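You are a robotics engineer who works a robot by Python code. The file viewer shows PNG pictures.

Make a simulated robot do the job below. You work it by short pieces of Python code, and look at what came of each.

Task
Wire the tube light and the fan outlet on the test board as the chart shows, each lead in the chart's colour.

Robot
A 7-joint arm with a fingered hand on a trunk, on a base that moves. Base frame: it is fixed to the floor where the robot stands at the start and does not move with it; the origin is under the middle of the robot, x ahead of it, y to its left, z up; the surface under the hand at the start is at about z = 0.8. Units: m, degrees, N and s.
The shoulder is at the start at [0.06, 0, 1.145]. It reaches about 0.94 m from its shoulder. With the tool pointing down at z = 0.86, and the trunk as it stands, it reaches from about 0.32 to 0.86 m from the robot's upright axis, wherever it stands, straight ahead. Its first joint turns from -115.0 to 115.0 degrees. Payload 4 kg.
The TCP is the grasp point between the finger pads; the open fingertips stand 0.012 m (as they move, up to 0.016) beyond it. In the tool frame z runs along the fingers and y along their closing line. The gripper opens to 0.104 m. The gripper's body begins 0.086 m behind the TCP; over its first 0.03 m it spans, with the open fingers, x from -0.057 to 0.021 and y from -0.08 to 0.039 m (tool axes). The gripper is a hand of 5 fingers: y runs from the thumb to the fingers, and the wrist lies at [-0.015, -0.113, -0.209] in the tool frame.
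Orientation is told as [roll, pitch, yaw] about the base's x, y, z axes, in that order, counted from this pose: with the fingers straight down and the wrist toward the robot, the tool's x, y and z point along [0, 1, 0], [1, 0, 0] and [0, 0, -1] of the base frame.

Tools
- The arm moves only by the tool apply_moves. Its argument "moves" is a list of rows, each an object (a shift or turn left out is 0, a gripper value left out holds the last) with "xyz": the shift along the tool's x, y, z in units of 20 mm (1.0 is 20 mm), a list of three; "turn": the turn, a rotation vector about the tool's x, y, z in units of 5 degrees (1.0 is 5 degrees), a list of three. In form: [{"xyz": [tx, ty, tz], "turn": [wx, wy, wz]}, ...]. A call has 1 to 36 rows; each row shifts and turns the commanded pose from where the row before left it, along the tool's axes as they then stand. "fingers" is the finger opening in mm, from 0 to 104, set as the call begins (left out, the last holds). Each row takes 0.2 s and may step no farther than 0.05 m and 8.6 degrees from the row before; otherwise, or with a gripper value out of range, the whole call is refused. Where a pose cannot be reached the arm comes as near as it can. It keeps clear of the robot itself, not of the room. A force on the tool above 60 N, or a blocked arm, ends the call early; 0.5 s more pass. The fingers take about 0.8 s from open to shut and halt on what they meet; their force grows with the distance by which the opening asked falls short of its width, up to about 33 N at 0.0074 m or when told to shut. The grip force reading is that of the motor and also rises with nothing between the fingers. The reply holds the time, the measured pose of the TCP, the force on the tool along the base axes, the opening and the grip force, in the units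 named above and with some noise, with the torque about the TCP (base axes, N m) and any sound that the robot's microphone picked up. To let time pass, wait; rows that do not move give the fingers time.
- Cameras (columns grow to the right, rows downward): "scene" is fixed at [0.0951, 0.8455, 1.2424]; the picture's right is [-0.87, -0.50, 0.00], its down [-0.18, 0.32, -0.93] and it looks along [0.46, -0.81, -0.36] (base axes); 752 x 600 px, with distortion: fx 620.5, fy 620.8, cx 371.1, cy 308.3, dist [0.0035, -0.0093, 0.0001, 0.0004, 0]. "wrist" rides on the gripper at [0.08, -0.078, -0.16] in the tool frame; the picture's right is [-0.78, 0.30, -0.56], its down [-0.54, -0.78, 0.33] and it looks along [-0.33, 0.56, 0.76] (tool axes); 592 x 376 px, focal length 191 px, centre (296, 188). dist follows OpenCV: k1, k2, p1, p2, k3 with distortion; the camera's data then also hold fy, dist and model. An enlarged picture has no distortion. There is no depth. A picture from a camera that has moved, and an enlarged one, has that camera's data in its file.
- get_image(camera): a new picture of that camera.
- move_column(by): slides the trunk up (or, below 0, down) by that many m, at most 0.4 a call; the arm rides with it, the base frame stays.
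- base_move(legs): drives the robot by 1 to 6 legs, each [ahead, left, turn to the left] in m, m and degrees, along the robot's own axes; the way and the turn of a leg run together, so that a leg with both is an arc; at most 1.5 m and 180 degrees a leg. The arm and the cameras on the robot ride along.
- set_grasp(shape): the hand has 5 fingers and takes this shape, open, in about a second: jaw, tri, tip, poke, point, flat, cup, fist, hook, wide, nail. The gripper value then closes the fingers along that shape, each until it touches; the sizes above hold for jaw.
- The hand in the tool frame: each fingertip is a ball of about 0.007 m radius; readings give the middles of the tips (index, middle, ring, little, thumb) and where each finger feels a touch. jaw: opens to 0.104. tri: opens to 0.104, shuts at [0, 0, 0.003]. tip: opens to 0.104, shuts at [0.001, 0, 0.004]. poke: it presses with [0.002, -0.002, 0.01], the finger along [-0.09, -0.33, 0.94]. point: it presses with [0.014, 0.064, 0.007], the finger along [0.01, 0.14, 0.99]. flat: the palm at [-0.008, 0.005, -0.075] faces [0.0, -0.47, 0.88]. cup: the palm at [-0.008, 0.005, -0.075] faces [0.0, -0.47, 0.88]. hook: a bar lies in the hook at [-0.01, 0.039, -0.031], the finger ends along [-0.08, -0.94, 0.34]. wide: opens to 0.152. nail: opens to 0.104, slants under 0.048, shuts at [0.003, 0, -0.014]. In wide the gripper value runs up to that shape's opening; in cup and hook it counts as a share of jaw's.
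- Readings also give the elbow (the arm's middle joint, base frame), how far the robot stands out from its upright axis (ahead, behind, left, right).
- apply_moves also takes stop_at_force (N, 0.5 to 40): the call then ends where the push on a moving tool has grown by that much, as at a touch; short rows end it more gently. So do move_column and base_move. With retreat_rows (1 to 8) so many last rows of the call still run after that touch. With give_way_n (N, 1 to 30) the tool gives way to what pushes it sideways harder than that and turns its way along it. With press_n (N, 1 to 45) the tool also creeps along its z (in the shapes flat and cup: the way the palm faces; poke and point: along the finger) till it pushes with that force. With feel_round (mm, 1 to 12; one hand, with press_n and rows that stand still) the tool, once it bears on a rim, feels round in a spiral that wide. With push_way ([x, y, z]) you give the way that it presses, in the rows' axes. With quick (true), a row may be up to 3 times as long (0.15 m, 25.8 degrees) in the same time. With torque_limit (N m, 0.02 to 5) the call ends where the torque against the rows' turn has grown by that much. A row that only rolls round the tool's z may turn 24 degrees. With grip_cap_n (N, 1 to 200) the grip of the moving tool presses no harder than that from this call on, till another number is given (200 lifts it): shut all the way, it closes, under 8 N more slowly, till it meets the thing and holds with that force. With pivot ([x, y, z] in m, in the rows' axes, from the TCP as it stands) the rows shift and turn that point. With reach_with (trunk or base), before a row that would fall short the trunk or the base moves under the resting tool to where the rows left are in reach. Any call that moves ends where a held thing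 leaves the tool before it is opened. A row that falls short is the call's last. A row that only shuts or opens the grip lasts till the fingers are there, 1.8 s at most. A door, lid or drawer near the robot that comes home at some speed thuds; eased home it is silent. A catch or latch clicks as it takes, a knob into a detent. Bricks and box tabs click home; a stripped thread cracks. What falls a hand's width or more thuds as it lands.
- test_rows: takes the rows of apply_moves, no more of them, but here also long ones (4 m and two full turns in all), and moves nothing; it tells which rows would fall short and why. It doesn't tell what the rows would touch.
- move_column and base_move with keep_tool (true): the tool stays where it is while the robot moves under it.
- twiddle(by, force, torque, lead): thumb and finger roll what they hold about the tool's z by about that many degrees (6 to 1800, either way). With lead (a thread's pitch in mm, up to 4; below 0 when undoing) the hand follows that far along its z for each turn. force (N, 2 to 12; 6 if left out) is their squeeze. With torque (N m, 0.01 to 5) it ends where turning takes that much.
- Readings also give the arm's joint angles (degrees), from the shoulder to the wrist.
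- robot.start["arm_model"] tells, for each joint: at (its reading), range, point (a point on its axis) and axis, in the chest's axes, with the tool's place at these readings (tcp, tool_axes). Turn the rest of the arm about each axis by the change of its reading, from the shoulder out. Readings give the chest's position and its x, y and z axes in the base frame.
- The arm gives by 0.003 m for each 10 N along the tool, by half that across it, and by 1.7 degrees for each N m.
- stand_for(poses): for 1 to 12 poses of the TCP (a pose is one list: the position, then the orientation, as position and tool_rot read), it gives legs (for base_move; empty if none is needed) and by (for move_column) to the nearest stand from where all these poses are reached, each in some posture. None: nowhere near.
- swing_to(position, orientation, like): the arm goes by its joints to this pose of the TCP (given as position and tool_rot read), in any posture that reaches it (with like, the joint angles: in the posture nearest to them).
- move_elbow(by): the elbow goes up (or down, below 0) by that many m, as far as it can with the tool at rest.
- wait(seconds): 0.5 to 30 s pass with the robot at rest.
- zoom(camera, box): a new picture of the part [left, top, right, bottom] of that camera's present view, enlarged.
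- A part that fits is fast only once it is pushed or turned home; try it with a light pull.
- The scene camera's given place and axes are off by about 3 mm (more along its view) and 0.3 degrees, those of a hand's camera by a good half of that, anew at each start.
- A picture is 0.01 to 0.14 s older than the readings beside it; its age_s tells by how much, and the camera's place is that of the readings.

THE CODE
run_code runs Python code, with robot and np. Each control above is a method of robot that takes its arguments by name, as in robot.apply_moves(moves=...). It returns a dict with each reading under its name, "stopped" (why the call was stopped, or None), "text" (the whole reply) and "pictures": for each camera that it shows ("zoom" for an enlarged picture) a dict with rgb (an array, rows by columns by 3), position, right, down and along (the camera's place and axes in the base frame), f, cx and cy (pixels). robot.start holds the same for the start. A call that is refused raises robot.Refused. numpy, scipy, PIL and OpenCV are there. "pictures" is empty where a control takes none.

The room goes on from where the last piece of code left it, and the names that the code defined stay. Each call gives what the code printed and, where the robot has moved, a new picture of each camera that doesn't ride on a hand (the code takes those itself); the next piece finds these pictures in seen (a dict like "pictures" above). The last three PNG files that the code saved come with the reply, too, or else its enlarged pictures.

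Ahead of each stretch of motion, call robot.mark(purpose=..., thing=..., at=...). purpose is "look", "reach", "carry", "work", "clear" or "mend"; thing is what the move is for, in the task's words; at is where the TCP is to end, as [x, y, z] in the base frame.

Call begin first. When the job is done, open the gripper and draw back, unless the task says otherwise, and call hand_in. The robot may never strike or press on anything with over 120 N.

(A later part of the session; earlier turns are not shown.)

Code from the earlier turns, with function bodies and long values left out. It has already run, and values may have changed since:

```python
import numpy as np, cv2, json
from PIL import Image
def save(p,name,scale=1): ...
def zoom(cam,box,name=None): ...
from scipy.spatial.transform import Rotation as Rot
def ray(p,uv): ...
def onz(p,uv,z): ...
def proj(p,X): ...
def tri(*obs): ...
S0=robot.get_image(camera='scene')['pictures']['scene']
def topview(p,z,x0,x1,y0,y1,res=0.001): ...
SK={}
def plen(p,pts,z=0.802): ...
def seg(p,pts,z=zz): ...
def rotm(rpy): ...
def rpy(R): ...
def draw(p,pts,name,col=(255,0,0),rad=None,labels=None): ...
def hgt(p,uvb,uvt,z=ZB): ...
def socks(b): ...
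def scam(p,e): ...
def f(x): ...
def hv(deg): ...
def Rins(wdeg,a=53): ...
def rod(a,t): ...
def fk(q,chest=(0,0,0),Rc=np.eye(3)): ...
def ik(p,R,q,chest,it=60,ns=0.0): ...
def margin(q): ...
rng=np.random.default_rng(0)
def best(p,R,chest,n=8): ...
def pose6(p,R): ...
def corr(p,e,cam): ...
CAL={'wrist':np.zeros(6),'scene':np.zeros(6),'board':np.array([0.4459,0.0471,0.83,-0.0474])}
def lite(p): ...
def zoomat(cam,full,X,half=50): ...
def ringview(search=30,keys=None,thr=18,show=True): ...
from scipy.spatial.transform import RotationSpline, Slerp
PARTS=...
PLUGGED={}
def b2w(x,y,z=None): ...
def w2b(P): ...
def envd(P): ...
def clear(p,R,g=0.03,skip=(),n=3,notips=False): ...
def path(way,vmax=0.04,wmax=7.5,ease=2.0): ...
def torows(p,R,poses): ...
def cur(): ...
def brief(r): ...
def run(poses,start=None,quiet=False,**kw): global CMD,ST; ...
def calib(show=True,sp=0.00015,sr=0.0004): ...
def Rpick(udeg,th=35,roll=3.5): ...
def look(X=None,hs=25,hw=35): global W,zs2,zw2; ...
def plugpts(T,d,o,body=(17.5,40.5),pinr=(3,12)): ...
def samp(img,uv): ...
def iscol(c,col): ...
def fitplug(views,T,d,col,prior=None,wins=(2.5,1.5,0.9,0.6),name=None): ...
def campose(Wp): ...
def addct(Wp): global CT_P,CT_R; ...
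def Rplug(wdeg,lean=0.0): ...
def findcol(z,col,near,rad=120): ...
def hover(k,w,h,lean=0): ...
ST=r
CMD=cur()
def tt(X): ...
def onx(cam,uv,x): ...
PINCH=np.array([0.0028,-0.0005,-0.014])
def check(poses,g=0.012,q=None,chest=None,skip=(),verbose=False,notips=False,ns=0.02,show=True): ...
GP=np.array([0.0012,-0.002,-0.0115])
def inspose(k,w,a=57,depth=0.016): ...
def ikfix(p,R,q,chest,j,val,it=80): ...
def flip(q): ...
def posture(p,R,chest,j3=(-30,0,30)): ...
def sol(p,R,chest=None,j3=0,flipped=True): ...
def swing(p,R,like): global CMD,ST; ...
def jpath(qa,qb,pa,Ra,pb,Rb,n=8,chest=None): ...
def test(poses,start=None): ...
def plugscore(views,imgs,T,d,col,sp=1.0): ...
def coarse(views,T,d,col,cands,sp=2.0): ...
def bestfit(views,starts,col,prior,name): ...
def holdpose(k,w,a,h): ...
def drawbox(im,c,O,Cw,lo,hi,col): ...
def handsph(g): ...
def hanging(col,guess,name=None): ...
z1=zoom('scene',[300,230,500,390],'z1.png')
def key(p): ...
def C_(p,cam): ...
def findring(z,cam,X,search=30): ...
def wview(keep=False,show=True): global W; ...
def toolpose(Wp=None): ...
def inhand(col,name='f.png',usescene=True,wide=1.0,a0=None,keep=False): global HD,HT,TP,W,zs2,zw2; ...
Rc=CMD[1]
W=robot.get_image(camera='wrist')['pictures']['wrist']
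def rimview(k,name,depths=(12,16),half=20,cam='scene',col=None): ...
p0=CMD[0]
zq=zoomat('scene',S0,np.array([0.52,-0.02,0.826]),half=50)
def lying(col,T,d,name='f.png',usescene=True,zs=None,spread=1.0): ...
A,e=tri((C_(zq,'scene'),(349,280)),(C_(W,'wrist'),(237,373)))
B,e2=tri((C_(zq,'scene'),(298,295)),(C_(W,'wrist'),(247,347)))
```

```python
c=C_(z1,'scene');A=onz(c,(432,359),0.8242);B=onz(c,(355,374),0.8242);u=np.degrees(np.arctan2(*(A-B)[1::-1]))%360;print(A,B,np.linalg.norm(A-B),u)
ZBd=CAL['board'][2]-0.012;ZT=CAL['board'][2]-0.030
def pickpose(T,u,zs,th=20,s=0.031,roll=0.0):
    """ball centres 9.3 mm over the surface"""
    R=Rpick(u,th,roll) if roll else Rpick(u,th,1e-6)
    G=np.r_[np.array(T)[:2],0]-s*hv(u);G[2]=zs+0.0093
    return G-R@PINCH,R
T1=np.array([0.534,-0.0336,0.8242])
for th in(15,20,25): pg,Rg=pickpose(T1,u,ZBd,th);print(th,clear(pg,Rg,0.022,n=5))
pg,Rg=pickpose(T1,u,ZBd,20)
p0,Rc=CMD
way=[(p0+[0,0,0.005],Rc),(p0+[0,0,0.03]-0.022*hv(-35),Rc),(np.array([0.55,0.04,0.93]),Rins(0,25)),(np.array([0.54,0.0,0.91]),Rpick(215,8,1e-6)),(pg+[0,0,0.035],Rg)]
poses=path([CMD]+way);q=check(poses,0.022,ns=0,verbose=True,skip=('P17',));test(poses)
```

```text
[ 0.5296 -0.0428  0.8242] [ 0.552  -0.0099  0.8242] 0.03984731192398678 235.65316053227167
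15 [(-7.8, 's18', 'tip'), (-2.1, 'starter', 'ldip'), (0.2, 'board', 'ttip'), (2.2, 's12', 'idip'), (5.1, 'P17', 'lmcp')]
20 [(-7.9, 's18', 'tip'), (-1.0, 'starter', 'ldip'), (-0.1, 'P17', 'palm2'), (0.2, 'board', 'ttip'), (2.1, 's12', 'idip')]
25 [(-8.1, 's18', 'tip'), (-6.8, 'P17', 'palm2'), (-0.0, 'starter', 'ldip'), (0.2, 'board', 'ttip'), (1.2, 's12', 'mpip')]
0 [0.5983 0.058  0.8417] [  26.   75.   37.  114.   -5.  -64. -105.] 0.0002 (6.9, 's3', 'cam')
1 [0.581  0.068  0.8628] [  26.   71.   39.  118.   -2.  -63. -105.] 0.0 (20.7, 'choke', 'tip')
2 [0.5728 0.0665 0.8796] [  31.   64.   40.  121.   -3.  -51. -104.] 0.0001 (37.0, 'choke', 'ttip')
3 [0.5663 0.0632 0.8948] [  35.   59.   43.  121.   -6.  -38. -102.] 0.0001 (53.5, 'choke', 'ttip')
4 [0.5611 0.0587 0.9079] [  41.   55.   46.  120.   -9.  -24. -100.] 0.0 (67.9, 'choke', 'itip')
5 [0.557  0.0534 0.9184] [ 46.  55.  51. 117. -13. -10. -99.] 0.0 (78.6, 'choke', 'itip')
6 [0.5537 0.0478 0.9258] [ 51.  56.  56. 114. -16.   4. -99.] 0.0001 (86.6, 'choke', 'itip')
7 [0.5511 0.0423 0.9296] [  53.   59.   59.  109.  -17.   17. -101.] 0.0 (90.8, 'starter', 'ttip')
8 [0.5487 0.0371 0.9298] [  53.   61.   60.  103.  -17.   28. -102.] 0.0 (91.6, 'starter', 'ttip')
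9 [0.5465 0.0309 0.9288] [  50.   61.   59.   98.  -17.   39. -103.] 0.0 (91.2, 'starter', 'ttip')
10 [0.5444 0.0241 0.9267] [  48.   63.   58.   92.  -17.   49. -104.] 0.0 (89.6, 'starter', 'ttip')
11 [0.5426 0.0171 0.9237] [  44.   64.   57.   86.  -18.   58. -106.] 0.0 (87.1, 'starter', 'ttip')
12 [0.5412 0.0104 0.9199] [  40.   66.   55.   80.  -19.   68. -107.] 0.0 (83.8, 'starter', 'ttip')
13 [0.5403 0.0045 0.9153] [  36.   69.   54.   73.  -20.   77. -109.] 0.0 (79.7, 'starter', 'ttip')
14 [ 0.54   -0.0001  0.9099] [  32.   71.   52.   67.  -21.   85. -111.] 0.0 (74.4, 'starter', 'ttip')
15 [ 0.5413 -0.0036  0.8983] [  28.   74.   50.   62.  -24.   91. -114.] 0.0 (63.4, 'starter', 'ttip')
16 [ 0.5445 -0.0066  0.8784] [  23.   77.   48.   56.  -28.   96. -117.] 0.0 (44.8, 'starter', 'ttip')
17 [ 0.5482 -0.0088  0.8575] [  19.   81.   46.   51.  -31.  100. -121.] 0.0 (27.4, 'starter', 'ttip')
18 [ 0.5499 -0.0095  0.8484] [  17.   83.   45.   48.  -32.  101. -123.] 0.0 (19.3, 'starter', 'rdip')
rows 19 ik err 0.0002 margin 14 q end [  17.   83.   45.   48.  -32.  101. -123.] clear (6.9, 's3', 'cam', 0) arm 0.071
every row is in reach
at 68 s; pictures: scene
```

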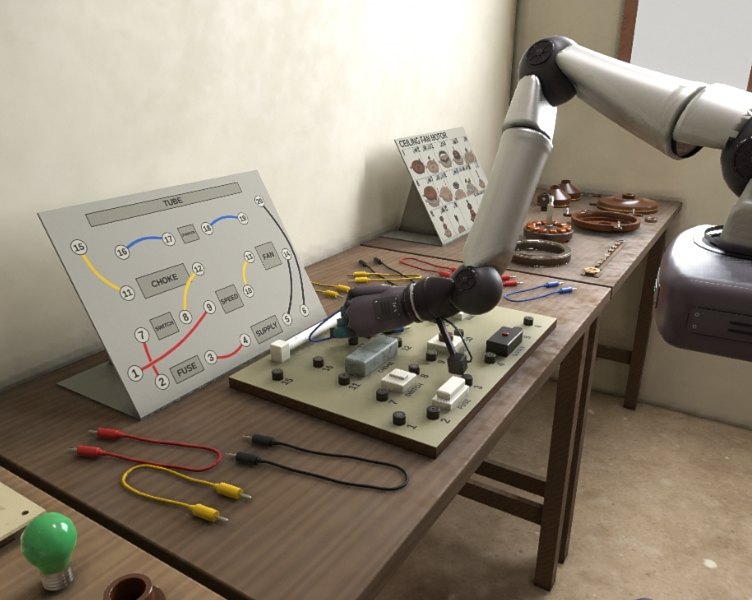

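```python
robot.mark(purpose='clear',thing='plug in socket 17',at=[float(v) for v in p0+[0,0,0.03]-0.022*hv(-35)])
r=run([(p0+[0,0,0.004],Rc),(p0+[0,0,0.005],Rc),(p0+[0,0,0.006],Rc)],fingers=20)
robot.mark(purpose='reach',thing='second plug of the blue lead for 16-17',at=[float(v) for v in pg])
way=[(p0+[0,0,0.03]-0.022*hv(-35),Rc),(np.array([0.545,0.04,0.925]),Rins(0,25)),(np.array([0.53,-0.01,0.905]),Rpick(212,8,1e-6)),(np.array([0.535,-0.02,0.875]),Rpick(228,17,1e-6))]
poses=path([CMD]+way);q=check(poses,0.022,ns=0,skip=('P17',))
r=run(poses)
wview(keep=True);save(W,'w.png',2)
z1=zoom('scene',[320,260,480,380],'z1.png')
```

```text
t 69.0 pos [0.6003, 0.0543, 0.8347] rot [-58.0, -4.5, 55.1] F [-0.6, 0.3, 0.0] gap 0.0211 grip 0.2 q [26.3, 75.2, 36.4, 112.9, -6.0, -63.4, -104.1] stopped None
{'touch': [None, [-0.0084, 0.0006, -0.0239], None, None, None], "joints allow a turn about the tool's z of": [80.0, -260.0]}
  off mm [-1.1385 -1.1698  0.4722] deg [-0.31  0.22  0.1 ]
rows 18 ik err 0.0002 margin 18 q end [  24.   77.   48.   57.  -28.   97. -117.] clear (9.8, 's3', 'cam', 0) arm 0.076
t 73.1 pos [0.5344, -0.0204, 0.8757] rot [16.9, -0.2, 137.9] F [-0.1, 0.5, 0.2] gap 0.0209 grip 0.0 q [24.9, 76.9, 47.2, 57.7, -28.0, 96.3, -117.9] stopped None
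{"joints allow a turn about the tool's z of": [330.0, -60.0]}
  off mm [-0.6 -0.4  0.7] deg [ 0.21  0.08 -0.1 ]
rings [1, 2, 3, 4, 5, 6, 9, 10, 13, 14, 18, 19] corr [-0.83 -0.13 -1.68  0.72  0.22  0.47] max res 0.5
at 73 s; pictures: scene, w.png, z1.png
```

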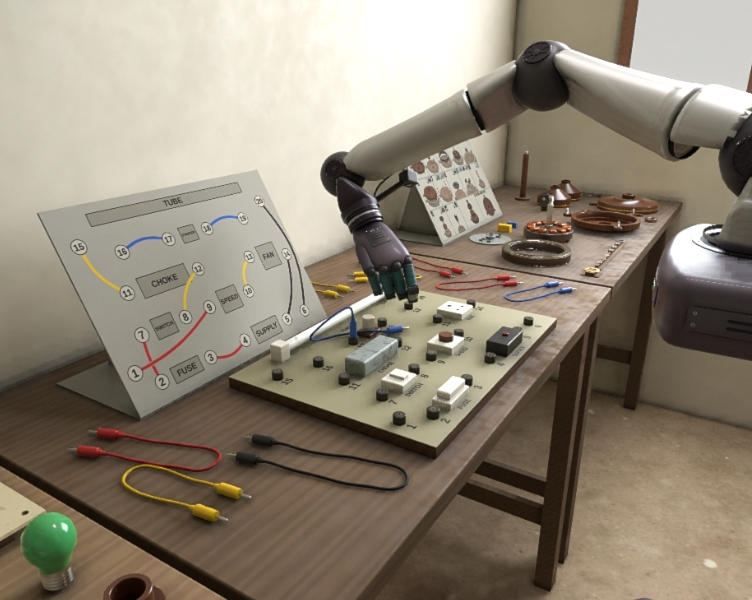

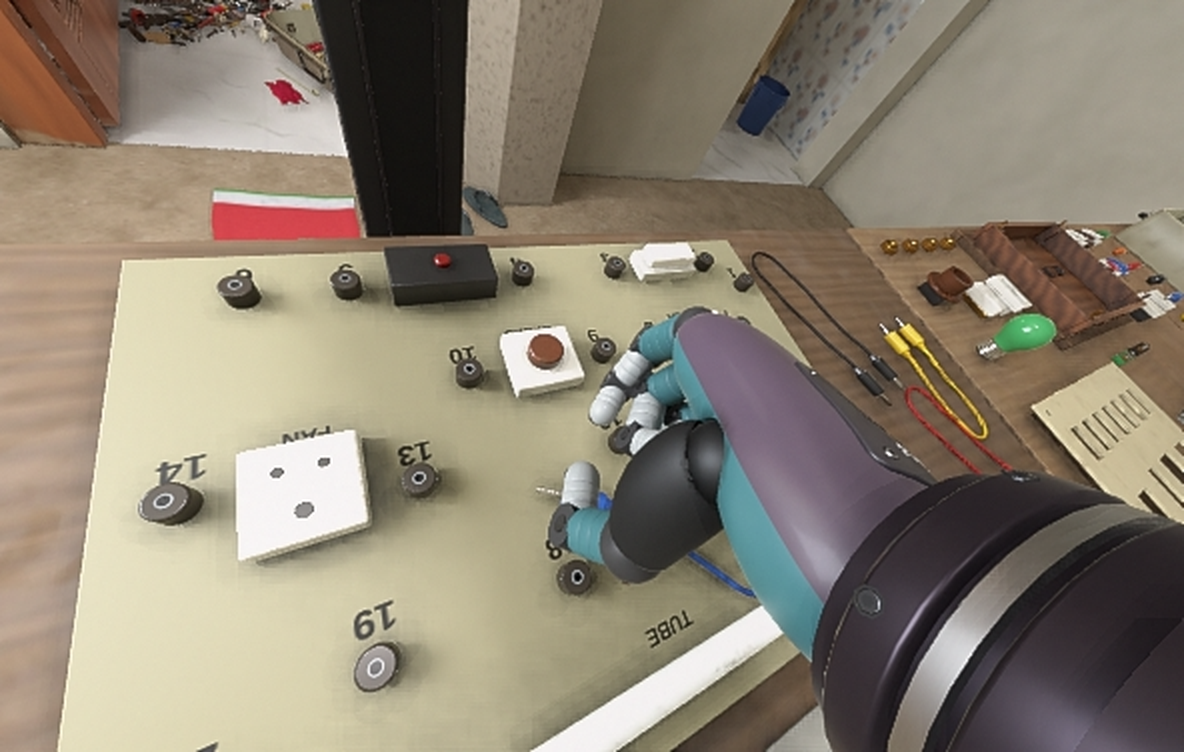

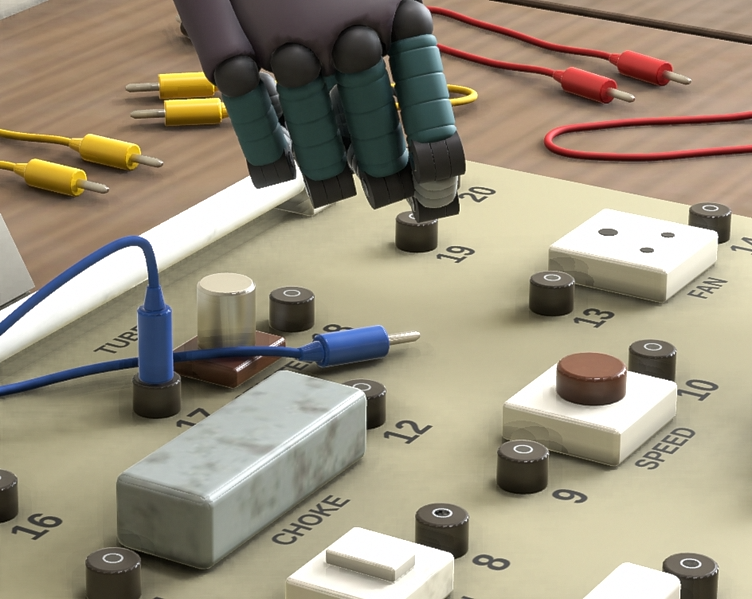

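```python
c=C_(z1,'scene');A=onz(c,(420,335),0.8242);B=onz(c,(320,350),0.8242)
T1,d1=lying('b',A,A-B,zs=ZBd)
u=np.degrees(np.arctan2(d1[1],d1[0]))%360
for du in(-25,-15,0,15,25):
  for s in(0.026,0.031,0.036):
    G=T1-s*d1;pg,Rg=pickpose(G,u+du,ZBd,15,s=0);print(du,s,clear(pg,Rg,0.017,n=3,skip=('board',)))
```

```text
scores [np.float64(38.3), np.float64(38.3), np.float64(38.3), np.float64(38.3), np.float64(30.6)]
tip [ 0.5361 -0.0334  0.8231] u 237.3 slope -3.2 at30 [ 0.5523 -0.0082  0.8248]
-25 0.026 [(-11.3, 'starter', 'ldip'), (-4.2, 'P17', 'lmcp'), (-1.0, 's12', 'idip')]
-25 0.031 [(-11.3, 'starter', 'ldip'), (-7.4, 'P17', 'lmcp'), (-3.0, 's12', 'idip')]
-25 0.036 [(-11.7, 'starter', 'rdip'), (-8.3, 'P17', 'lmcp'), (-5.9, 's18', 'tip')]
-15 0.026 [(-11.3, 'starter', 'ldip'), (-4.7, 'P17', 'lmcp'), (-4.1, 's18', 'tip')]
-15 0.031 [(-8.7, 'starter', 'ldip'), (-8.0, 'P17', 'lmcp'), (-7.5, 's18', 'tip')]
-15 0.036 [(-8.3, 'P17', 'lmcp'), (-7.9, 'starter', 'rdip'), (-7.8, 's18', 'tip')]
0 0.026 [(-7.8, 's18', 'tip'), (-3.4, 'starter', 'ldip'), (4.6, 's12', 'mpip')]
0 0.031 [(-7.8, 's18', 'tip'), (-0.7, 'starter', 'ldip'), (3.4, 's12', 'idip')]
0 0.036 [(-7.8, 's18', 'tip'), (-1.0, 'starter', 'rdip'), (-0.7, 's12', 'idip')]
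15 0.026 [(-7.7, 's18', 'tip'), (5.6, 's12', 'mpip'), (6.1, 'choke', 'lpip')]
15 0.031 [(-4.8, 's18', 'tip'), (3.5, 'choke', 'lpip'), (3.9, 's12', 'mpip')]
15 0.036 [(-0.5, 's18', 'tip'), (0.5, 'starterb', 'ttip'), (2.6, 'choke', 'lpip')]
25 0.026 [(-2.8, 's18', 'tip'), (5.7, 's12', 'rpip'), (6.9, 'starterb', 'tip')]
25 0.031 [(1.4, 's18', 'tip'), (2.8, 'starterb', 'ttip'), (3.4, 'starter', 'tprox')]
25 0.036 [(-2.1, 'starterb', 'ttip'), (-0.8, 'starter', 'tprox'), (1.7, 'choke', 'lpip')]
at 73 s; pictures: f.png
```

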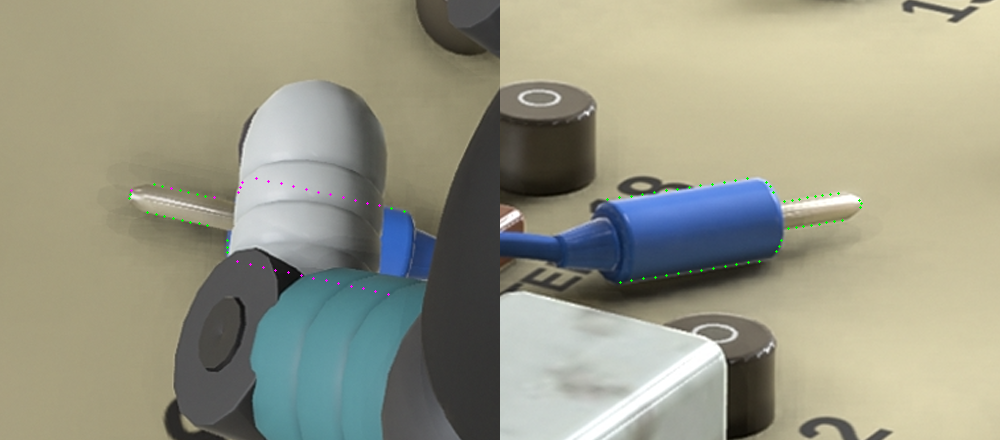

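```python
G=T1-0.032*d1;pg,Rg=pickpose(G,u+22,ZBd,17,s=0);print(clear(pg,Rg,0.018,n=5))
poses=path([CMD,(pg+[0,0,0.025],Rg),(pg+[0,0,0.006],Rg)],vmax=0.02);check(poses,0.018,ns=0);test(poses)
r=run(poses,fingers=18)
r=run([(pg+[0,0,z],Rg) for z in(0.003,0.001,0,-0.001,-0.002)],stop_at_force=2.5)
print(r['fingertips']);look(G,hs=35,hw=45)
```

```text
[(0.2, 'board', 'ttip'), (0.5, 's18', 'tip'), (1.4, 'choke', 'lpip'), (2.4, 'starterb', 'ttip'), (3.7, 'starter', 'tprox')]
rows 7 ik err 0.0002 margin 13 q end [  13.   84.   44.   51.  -43.  100. -140.] clear (3.1, 's18', 'tip', 6) arm 0.078
every row is in reach
t 74.9 pos [0.5525, -0.0091, 0.8196] rot [17.0, -0.3, 169.3] F [0.9, 0.1, 0.5] gap 0.0179 grip 0.1 q [13.5, 83.3, 43.1, 51.0, -42.1, 100.1, -141.2] stopped None
{"joints allow a turn about the tool's z of": [240.0, -40.0]}
  off mm [-0.1654 -1.3198  0.2854] deg [0.06 0.29 0.03]
t 76.1 pos [0.552, -0.0085, 0.8158] rot [16.8, -0.3, 169.2] F [1.6, -1.6, 0.1] gap 0.0179 grip 0.0 q [13.4, 83.7, 42.9, 50.6, -42.1, 99.9, -141.3] stopped stopped in row 4: the force on the tool changed by as much as was asked; the commanded pose now lies on the row's line, as far along as the tool got
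{'touch': [None, None, None, [-0.0505, 0.0206, -0.0437], None], "joints allow a turn about the tool's z of": [230.0, -40.0], 'stopped in row 4': "the force on the tool changed by as much as was asked; the commanded pose now lies on the row's line, as far along as the tool got"}
  off mm [-0.6654 -0.7198  4.4854] deg [ 0.25  0.26 -0.07]
[[0.0037, 0.0163, -0.0134], [-0.0089, -0.004, -0.0478], [-0.025, -0.0075, -0.055], [-0.0357, -0.0083, -0.0625], [0.0017, -0.0165, -0.0157]]
at 76 s; pictures: scene, z1.png, z2.png
```

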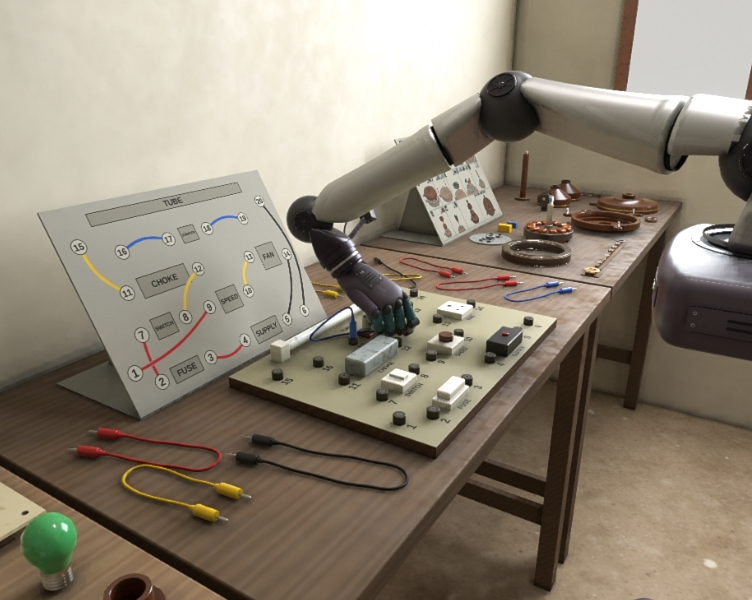

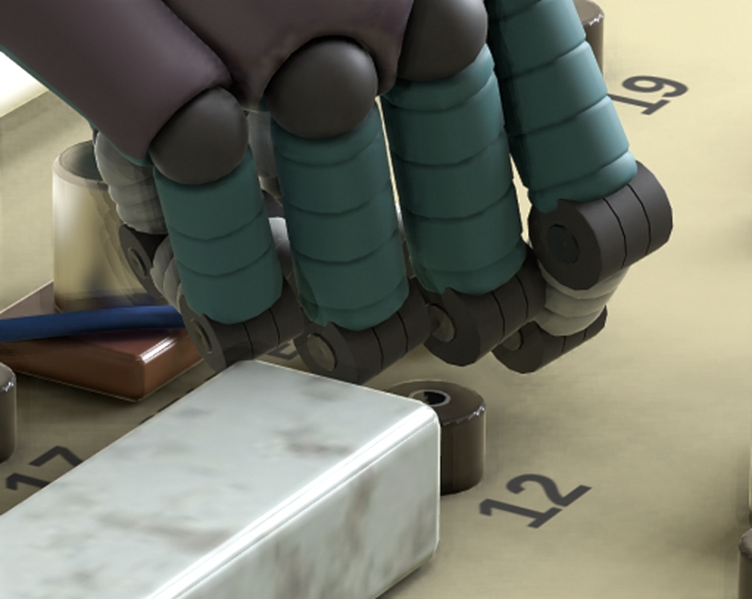

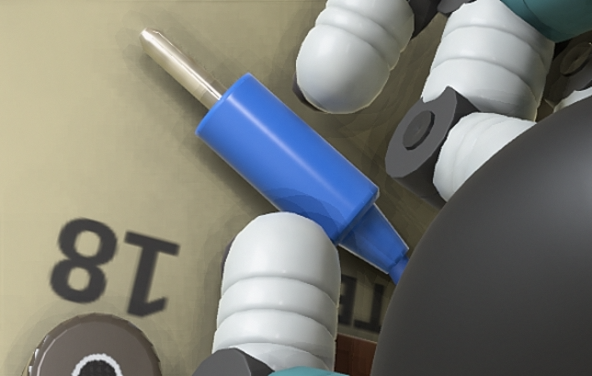

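```python
G=T1-0.0305*d1;pg,Rg=pickpose(G,u+22,ZBd,13,s=0);print(clear(pg,Rg,0.018,n=5))
r=run([(pg+[0,0,z],Rg) for z in(0.0025,0.001,0,-0.001,-0.002)],stop_at_force=2.5)
pc=CMD[0].copy();pc[2]=min(pc[2],pg[2]+0.001)-0.0005
r=run([(pc,Rg)]*5,fingers=0,grip_cap_n=6);print(r['fingertips']);look(G,hs=35,hw=45)
```

```text
[(-1.2, 's18', 'tip'), (0.2, 'board', 'ttip'), (3.9, 'starterb', 'ttip'), (6.0, 'choke', 'lpip'), (6.0, 's12', 'mpip')]
t 77.5 pos [0.552, -0.008, 0.8115] rot [13.5, 0.3, 169.1] F [0.0, -1.2, 0.5] gap 0.0179 grip 0.0 q [15.3, 83.3, 43.9, 52.5, -41.5, 97.4, -142.8] stopped None
{'touch': [None, None, None, [-0.052, 0.0204, -0.0454], None], "joints allow a turn about the tool's z of": [190.0, -40.0]}
  off mm [-0.0408  0.063   0.2496] deg [-0.55 -0.2  -0.17]
t 78.8 pos [0.5519, -0.0076, 0.8111] rot [13.5, 0.3, 169.1] F [0.1, -1.2, 0.4] gap 0.0071 grip 3.2 q [15.3, 83.3, 43.9, 52.5, -41.5, 97.4, -142.7] stopped None
{'mean force': [-0.06, -0.87, 0.59], 'touch': [[0.0042, 0.0053, -0.0126], None, None, None, [0.0008, -0.0094, -0.0144]], "joints allow a turn about the tool's z of": [190.0, -40.0]}
  off mm [-0.1408  0.463   0.3496] deg [-0.55 -0.2  -0.17]
[[0.0031, 0.0099, -0.0136], [-0.0093, -0.0043, -0.0528], [-0.0251, -0.007, -0.0604], [-0.0358, -0.0064, -0.0673], [0.0035, -0.014, -0.0157]]
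at 79 s; pictures: scene, z1.png, z2.png
```

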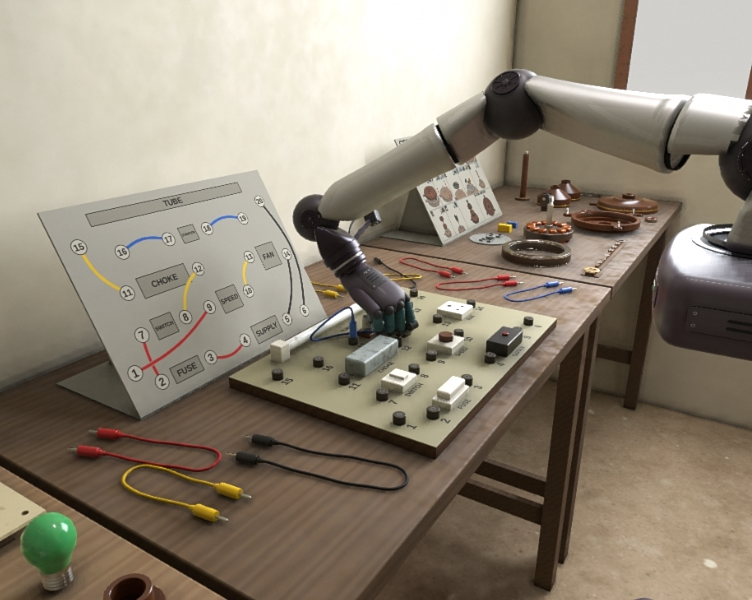

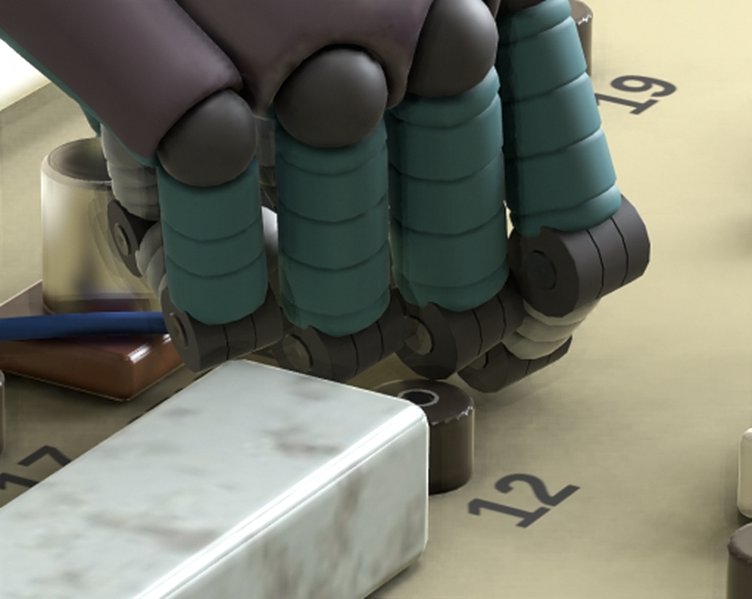

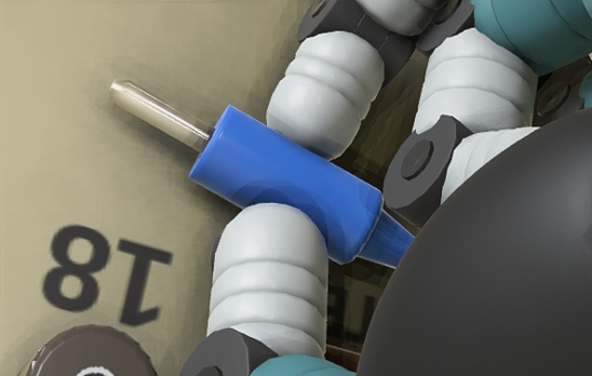

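```python
_hs2=handsph
def handsph(g):
    L=_hs2(g);L[15]=(-.0445,.022,-.048,.0105);L[13,3]=.010;return L
PARTS['choke']=(70,60,19,50,.011)
def options(k,ws,skip=(),amax=75,g=0.016,need=2.5):
    for w in ws:
        best=None
        for a in np.arange(amax,44,-1):
            p_,R_=inspose(k,w,a,depth=0.019);c=clear(p_,R_,g,skip=('s%d'%k,'P%d'%k)+tuple(skip),n=2)
            if c[0][0]>=need: best=(a,c);break
        print(k,'w',w,'a',best if best else ('none',clear(*inspose(k,w,55,depth=0.019),g,skip=('s%d'%k,'P%d'%k)+tuple(skip),n=2)))
options(16,range(-100,41,10))
```

```text
16 w -100 a ('none', [(-2.2, 'tube', 'ipip'), (7.3, 'choke', 'tip')])
16 w -90 a ('none', [(-1.0, 'tube', 'ipip'), (2.5, 'choke', 'tip')])
16 w -80 a ('none', [(0.7, 'choke', 'tip'), (2.6, 'tube', 'ipip')])
16 w -70 a ('none', [(1.3, 'choke', 'tip'), (10.2, 'tube', 'ipip')])
16 w -60 a (np.int64(61), [(2.6, 'choke', 'tip'), (12.3, 'board', 'cam')])
16 w -50 a (np.int64(59), [(3.3, 'choke', 'tprox'), (4.6, 's1', 'cam')])
16 w -40 a (np.int64(62), [(2.6, 'choke', 'tprox'), (2.6, 's2', 'cam')])
16 w -30 a (np.int64(56), [(4.5, 'fuse', 'cam'), (6.7, 'choke', 'tprox')])
16 w -20 a (np.int64(56), [(4.5, 'fuse', 'cam'), (9.1, 'choke', 'tmcp')])
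16 w -10 a (np.int64(60), [(4.2, 's3', 'cam'), (6.1, 'choke', 'tmcp')])
16 w 0 a (np.int64(63), [(3.0, 'board', 'cam'), (3.8, 'choke', 'tmcp')])
16 w 10 a (np.int64(61), [(4.8, 'speed', 'cam'), (5.5, 's9', 'cam')])
16 w 20 a (np.int64(57), [(3.1, 'knob', 'cam'), (9.7, 'speed', 'cam')])
16 w 30 a (np.int64(59), [(3.3, 'knob', 'cam'), (3.9, 'speed', 'cam')])
16 w 40 a (np.int64(63), [(3.0, 'board', 'cam'), (8.1, 'choke', 'iprox')])
at 79 s; pictures: none, as the robot has not moved
```

```python
def sethand(a,side=-3,g=None):
    global HD,HT
    HD=np.array([np.sin(np.radians(a))*np.cos(np.radians(side)),np.sin(np.radians(side)),np.cos(np.radians(a))*np.cos(np.radians(side))]);HT=(GP if g is None else g)+0.03*HD
def hoverpose(k,w,a,h=0.009):
    R=Rins(w,a);return SK[k]+[0,0,h]-R@HT,R
sethand(78,-9,np.array([0.0025,-0.0015,-0.0115]))
ph,Rh=hoverpose(16,0,65,0.010)
robot.mark(purpose='carry',thing='second plug of the blue lead, to socket 16',at=[float(v) for v in ph])
p0,Rc=CMD
way=[CMD,(p0+[-0.003,-0.003,0.03],Rc),(p0+[0.0,0.0,0.085],Rpick(240,3,1e-6)),(np.array([0.575,0.06,0.93]),Rins(22,28)),(np.array([0.60,0.135,0.905]),Rins(3,56)),(ph,Rh)]
poses=path(way,vmax=0.025);q=check(poses,ns=0);test(poses)
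r=run(poses)
z1=zoom('scene',[260,250,460,410],'z1.png')
T,d=inhand('b',wide=2);print('tip-socket',(T-SK[16])*1000,d)
```

```text
rows 19 ik err 0.0001 margin 16 q end [  39.   86.   54.  108.  -30.  -31. -129.] clear (1.8, 's18', 'tip', 0) arm 0.080
every row is in reach
t 83.1 pos [0.6115, 0.1576, 0.8653] rot [-65.2, 0.3, 89.8] F [0.7, 0.3, -0.1] gap 0.006 grip 2.8 q [39.8, 86.6, 54.4, 108.2, -29.8, -31.0, -129.3] stopped None
{'touch': [[0.0038, 0.0044, -0.0114], None, None, None, [0.0021, -0.0078, -0.0132]], "joints allow a turn about the tool's z of": [20.0, -200.0]}
  off mm [-1.7626 -2.6755 -1.1984] deg [-0.3 -0.2 -0.2]
rings [8, 11] corr [-0.08 -0.15  0.    0.13 -0.03 -0.01] max res 0.2
scores [np.float64(24.4), np.float64(25.4), np.float64(24.8), np.float64(24.8), np.float64(24.8)]
tip in tool mm [30.6981  1.2353 -3.2048] a 69.0 side 6.8 at30 [  2.8766  -2.2928 -13.8591]
tip-socket [0.9953 6.2389 8.9672] [-0.0664  0.1103 -0.9917]
at 83 s; pictures: scene, z1.png, f.png
```

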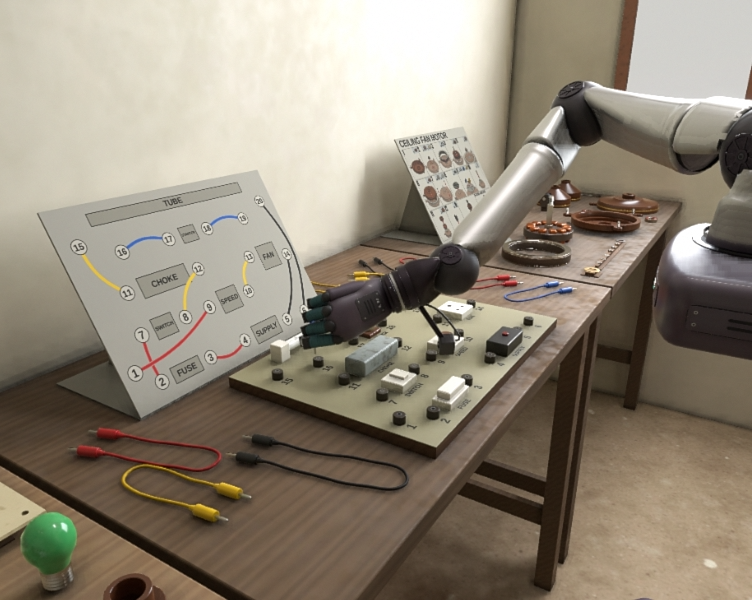

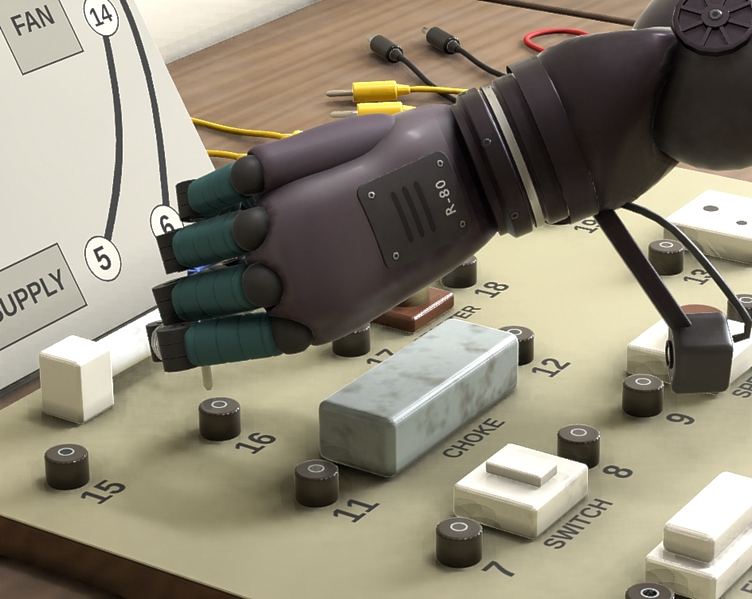

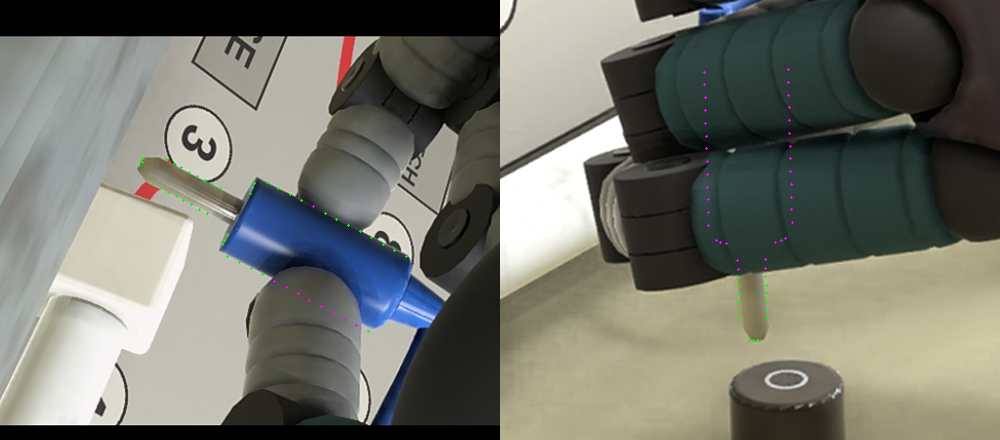

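```python
def tipin(k,T,depth=0.0035):
    e=T-SK[k];p0=CMD[0]-[e[0],e[1],0];Rc=CMD[1];h=e[2];lat=np.linalg.norm(e[:2])
    pre=[(CMD[0]-np.r_[e[:2]*0.6,(h-0.004)*0.5],Rc)] if lat>0.003 else []
    zs=[0.004,0.0025,0.001,-0.001,-depth]
    return run(pre+[(p0-[0,0,h-z],Rc) for z in zs if z<h],stop_at_force=2.5)
def straighten(k,T,d,R2=None,depth=0.0055):
    p0,Rc=CMD;G=HT-0.03*HD;g=T-0.03*d;R2=Rc if R2 is None else R2
    dg=SK[k]+[0,0,0.03-depth]-g;dg[2]=min(dg[2],0);g0=p0+Rc@G;sl=Slerp([0,1],Rot.from_matrix([Rc,R2]))
    n=int(np.clip(np.ceil(max(np.linalg.norm(dg[:2])/0.0022,np.degrees(Rot.from_matrix(R2@Rc.T).magnitude())/2.5)),2,6));poses=[]
    for s in np.arange(1,n+1)/n:
        Rs=sl(s).as_matrix();poses.append((g0+dg*s-Rs@G,Rs))
    return poses,g[2]+dg[2]-SK[k][2]-0.03
def push(k,T,d,R2=None,extra=0.0065):
    poses,z=straighten(k,T,d,R2)
    r=run(poses,stop_at_force=7)
    if r['stopped']: return r
    p0,Rc=CMD;rem=0.016+z+extra
    zs=[0,0.0007]+list(np.linspace(0.0025,rem,7))+[rem]
    return run([(p0-[0,0,s],Rc) for s in zs],stop_at_force=20,fingers=0,grip_cap_n=28)
robot.mark(purpose='work',thing='second plug of the blue lead, into socket 16',at=[float(v) for v in inspose(16,0,62)[0]])
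r=tipin(16,T)
T,d=inhand('b');print('tip-socket',(T-SK[16])*1000,d)
```

```text
t 85.1 pos [0.6129, 0.1538, 0.853] rot [-65.2, 0.5, 89.9] F [0.3, 0.7, -0.1] gap 0.006 grip 2.9 q [40.5, 88.6, 53.7, 107.1, -32.5, -30.5, -128.7] stopped None
{'touch': [[0.0037, 0.004, -0.0123], None, None, None, [0.0027, -0.0082, -0.0123]], "joints allow a turn about the tool's z of": [20.0, -200.0]}
  off mm [ 0.6328 -0.2366 -1.0311] deg [-0.5 -0.2 -0.1]
rings [8] corr [-2.06  0.6  -0.16 -0.04 -0.08 -0.05] max res 0.1
scores [np.float64(15.2), np.float64(16.7), np.float64(15.6), np.float64(17.5), np.float64(17.5)]
tip in tool mm [29.2857  1.9674 -1.705 ] a 70.7 side 6.0 at30 [  1.1275  -1.1735 -11.5666]
tip-socket [ 4.0281  2.0811 -3.2144] [-0.0942  0.098  -0.9907]
at 85 s; pictures: scene, f.png
```

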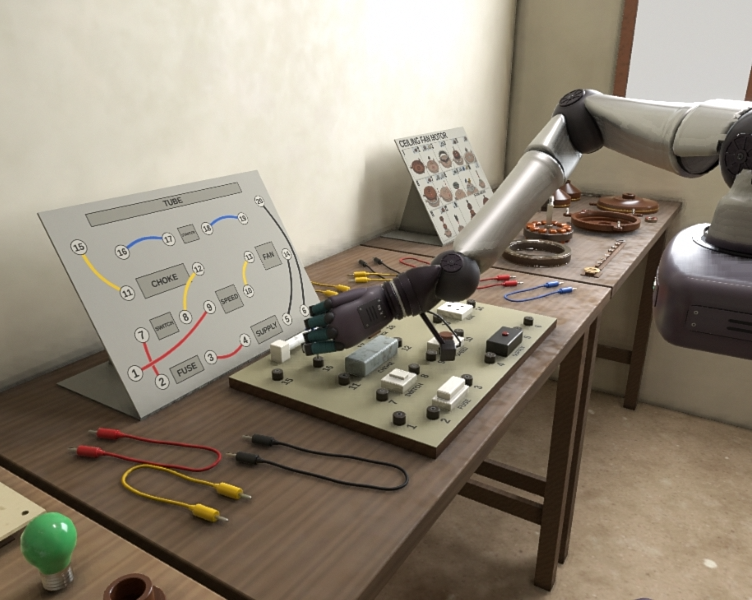

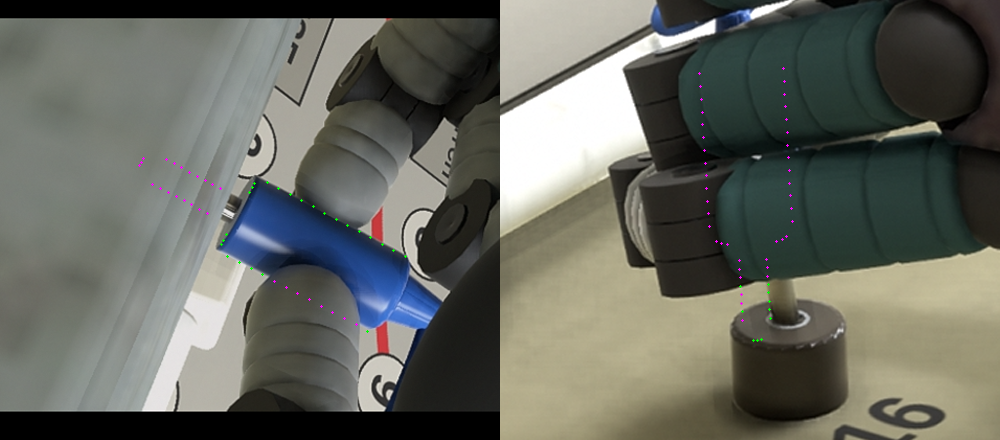

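```python
def inhole(k,col,name='f.png',usescene=False):
    """plug pose when the pin is in socket k: axis through the hole and the pinch"""
    global HT,HD,TP
    wview();p,R=toolpose();pm,Rm=cur();p=(p+pm)/2;TP=(p,R)
    G=HT-0.03*HD;g=p+R@G;d=SK[k]-g;d/=np.linalg.norm(d);T=g+0.03*d
    views=[C_(zoomat('wrist',W,T-0.018*d,half=48),'wrist')]
    zs=C_(zoomat('scene',S0,SK[k]+[0,0,0.012],half=50),'scene')
    def pr(T2,d2):
        x=T2+d2*(SK[k][2]-T2[2])/d2[2];return np.r_[(x-SK[k])[:2]/0.0002,(R.T@(T2-0.03*d2-p)-G)/[0.002,0.0008,0.0012]]
    T,d=fitplug(views,T,d,col,prior=pr,wins=(2,1.2,0.7));fitplug(views+[zs],T,d,col,prior=lambda a,b:np.r_[(a-T)/1e-6,(b-d)/1e-5],wins=(0.5,),name=name)
    HT,HD=R.T@(T-p),R.T@d
    print('depth %.1f'%((SK[k][2]-T[2])*1000),'lean',d[:2].round(3),'a %.1f side %.1f'%(np.degrees(np.arctan2(HD[0],HD[2])),np.degrees(np.arcsin(HD[1]))),'at30',(HT-0.03*HD)*1000)
    return T,d
def straighten(k,T,d,R2=None,depth=0.0055):
    Rc=CMD[1];G=HT-0.03*HD;g=T-0.03*d;R2=Rc if R2 is None else R2
    dg=SK[k]+[0,0,0.03-depth]-g;dg[2]=min(dg[2],0);sl=Slerp([0,1],Rot.from_matrix([Rc,R2]))
    n=int(np.clip(np.ceil(max(np.linalg.norm(dg[:2])/0.0022,np.degrees(Rot.from_matrix(R2@Rc.T).magnitude())/2.5)),2,7));poses=[]
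    for s in np.arange(1,n+1)/n:
        Rs=sl(s).as_matrix();poses.append((g+dg*s-Rs@G,Rs))
    return poses,g[2]+dg[2]-SK[k][2]-0.03
def tipin(k,T,depth=0.0035):
    e=T-SK[k];pm=(TP[0]+cur()[0])/2;Rc=CMD[1];p0=pm-[e[0],e[1],0];h=e[2];lat=np.linalg.norm(e[:2])
    pre=[(pm-np.r_[e[:2]*0.6,max(h-0.004,0)*0.5],Rc)] if lat>0.003 else []
    zs=[0.004,0.0025,0.001,-0.001,-depth]
    return run(pre+[(p0-[0,0,h-z],Rc) for z in zs if z<h],stop_at_force=2.5)
T,d=inhole(16,'b')
r=push(16,T,d,Rins(0,62))
rimview(16,'z1.png')
```

```text
rings [8] corr [-2.06  0.6  -0.16 -0.04 -0.08 -0.05] max res 0.1
depth 1.3 lean [-0.355 -0.032] a 86.0 side -1.5 at30 [-0.5063  0.7263 -8.5742]
t 86.5 pos [0.6032, 0.1533, 0.8504] rot [-62.1, 0.3, 89.8] F [0.8, 2.1, 1.5] gap 0.0064 grip 2.9 q [40.3, 86.7, 53.0, 108.4, -29.5, -29.5, -127.7] stopped None
{'touch': [[0.0058, 0.0053, -0.0094], None, None, None, [0.002, -0.0064, -0.014]], "joints allow a turn about the tool's z of": [20.0, -210.0]}
  off mm [ 0.7491 -0.0562  0.1509] deg [-0.3 -0.1 -0.2]
t 88.7 pos [0.6044, 0.1543, 0.8381] rot [-62.2, 0.1, 89.8] F [3.6, 2.9, 10.3] gap 0.0049 grip 28.2 q [40.5, 87.6, 53.5, 107.8, -29.5, -29.1, -128.6] stopped None
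{'touch': [[0.0033, 0.0052, -0.0073], None, None, None, [0.0007, -0.0058, -0.0107]], "joints allow a turn about the tool's z of": [20.0, -200.0]}
  off mm [1.9491 0.9438 4.8509] deg [-0.1 -0.2 -0.2]
at 89 s; pictures: scene, f.png, z1.png
```

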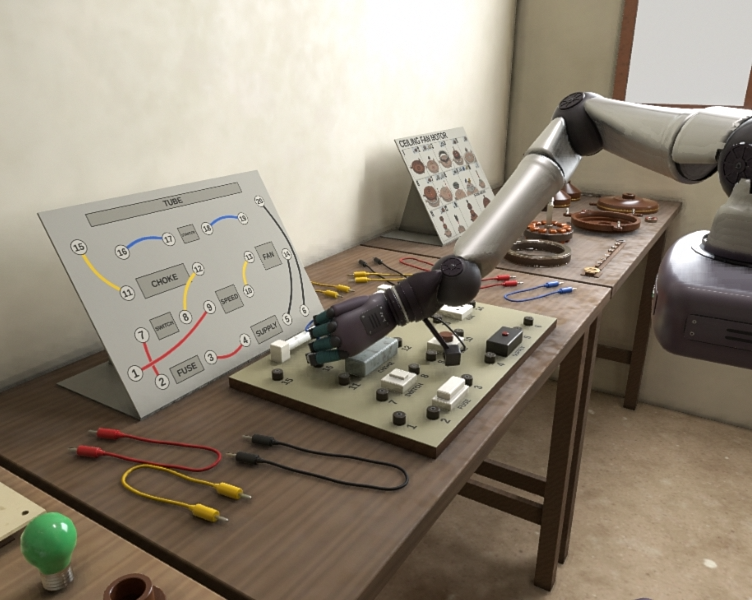

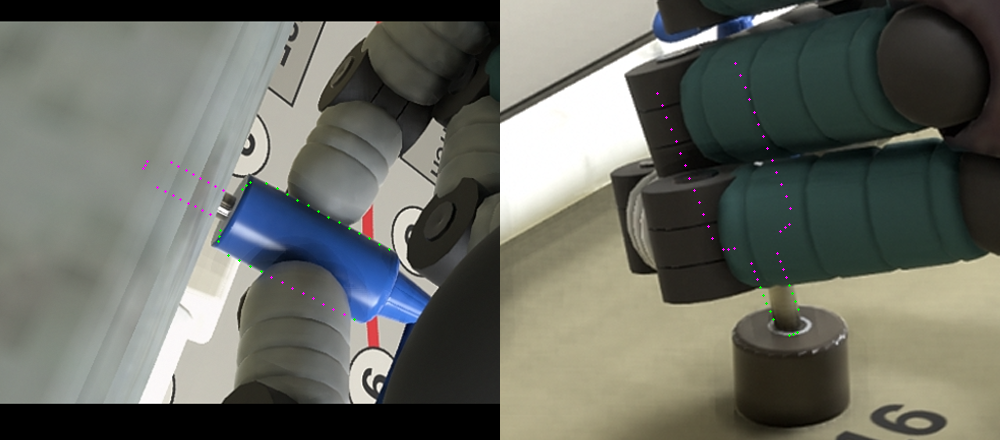

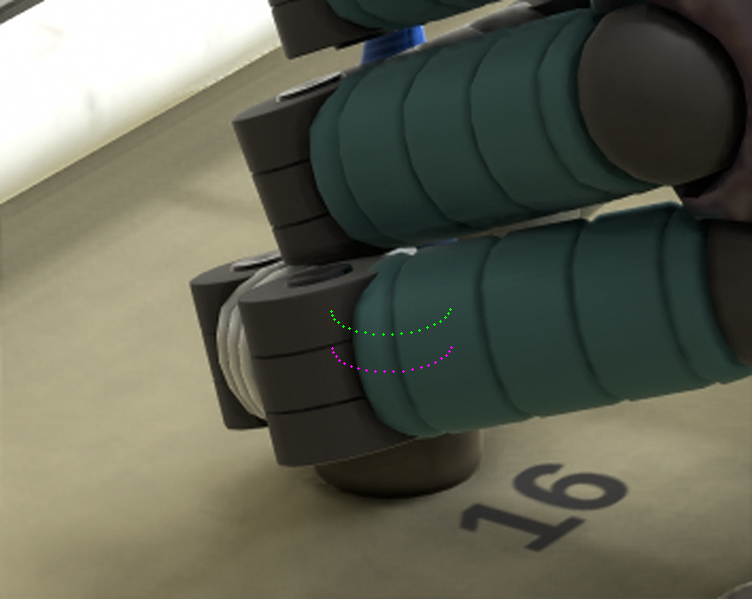

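```python
W=robot.get_image(camera='wrist')['pictures']['wrist'];save(zoomat('wrist',W,SK[16]+[0,0,0.02],half=48),'z2.png')
p0,Rc=CMD;print(clear(cur()[0]-[0,0,0.003],Rc,0.012,skip=('s16',)))
r=run([(p0+[0.001,0.0008,-0.001],Rc),(p0+[0.002,0.0015,-0.002],Rc),(p0+[0.002,0.0015,-0.003],Rc),(p0+[0.002,0.0015,-0.0035],Rc)],stop_at_force=10)
W=robot.get_image(camera='wrist')['pictures']['wrist'];save(zoomat('wrist',W,SK[16]+[0,0,0.02],half=48),'z3.png')
```

```text
[(2.8, 'choke', 'tmcp'), (4.3, 'board', 'cam'), (18.2, 's9', 'cam')]
t 89.8 pos [0.6047, 0.1529, 0.8359] rot [-62.3, 0.3, 89.9] F [1.2, 2.1, 13.6] gap 0.0048 grip 27.9 q [40.2, 88.1, 53.4, 107.4, -29.8, -29.1, -128.6] stopped None
{'touch': [[0.0025, 0.0057, -0.0078], None, None, None, [0.003, -0.0066, -0.0099]], "joints allow a turn about the tool's z of": [20.0, -210.0], 'heard': 'snap'}
  off mm [ 0.2491 -1.9562  6.1509] deg [-0.3 -0.3 -0.1]
at 90 s; pictures: scene, z2.png, z3.png
```

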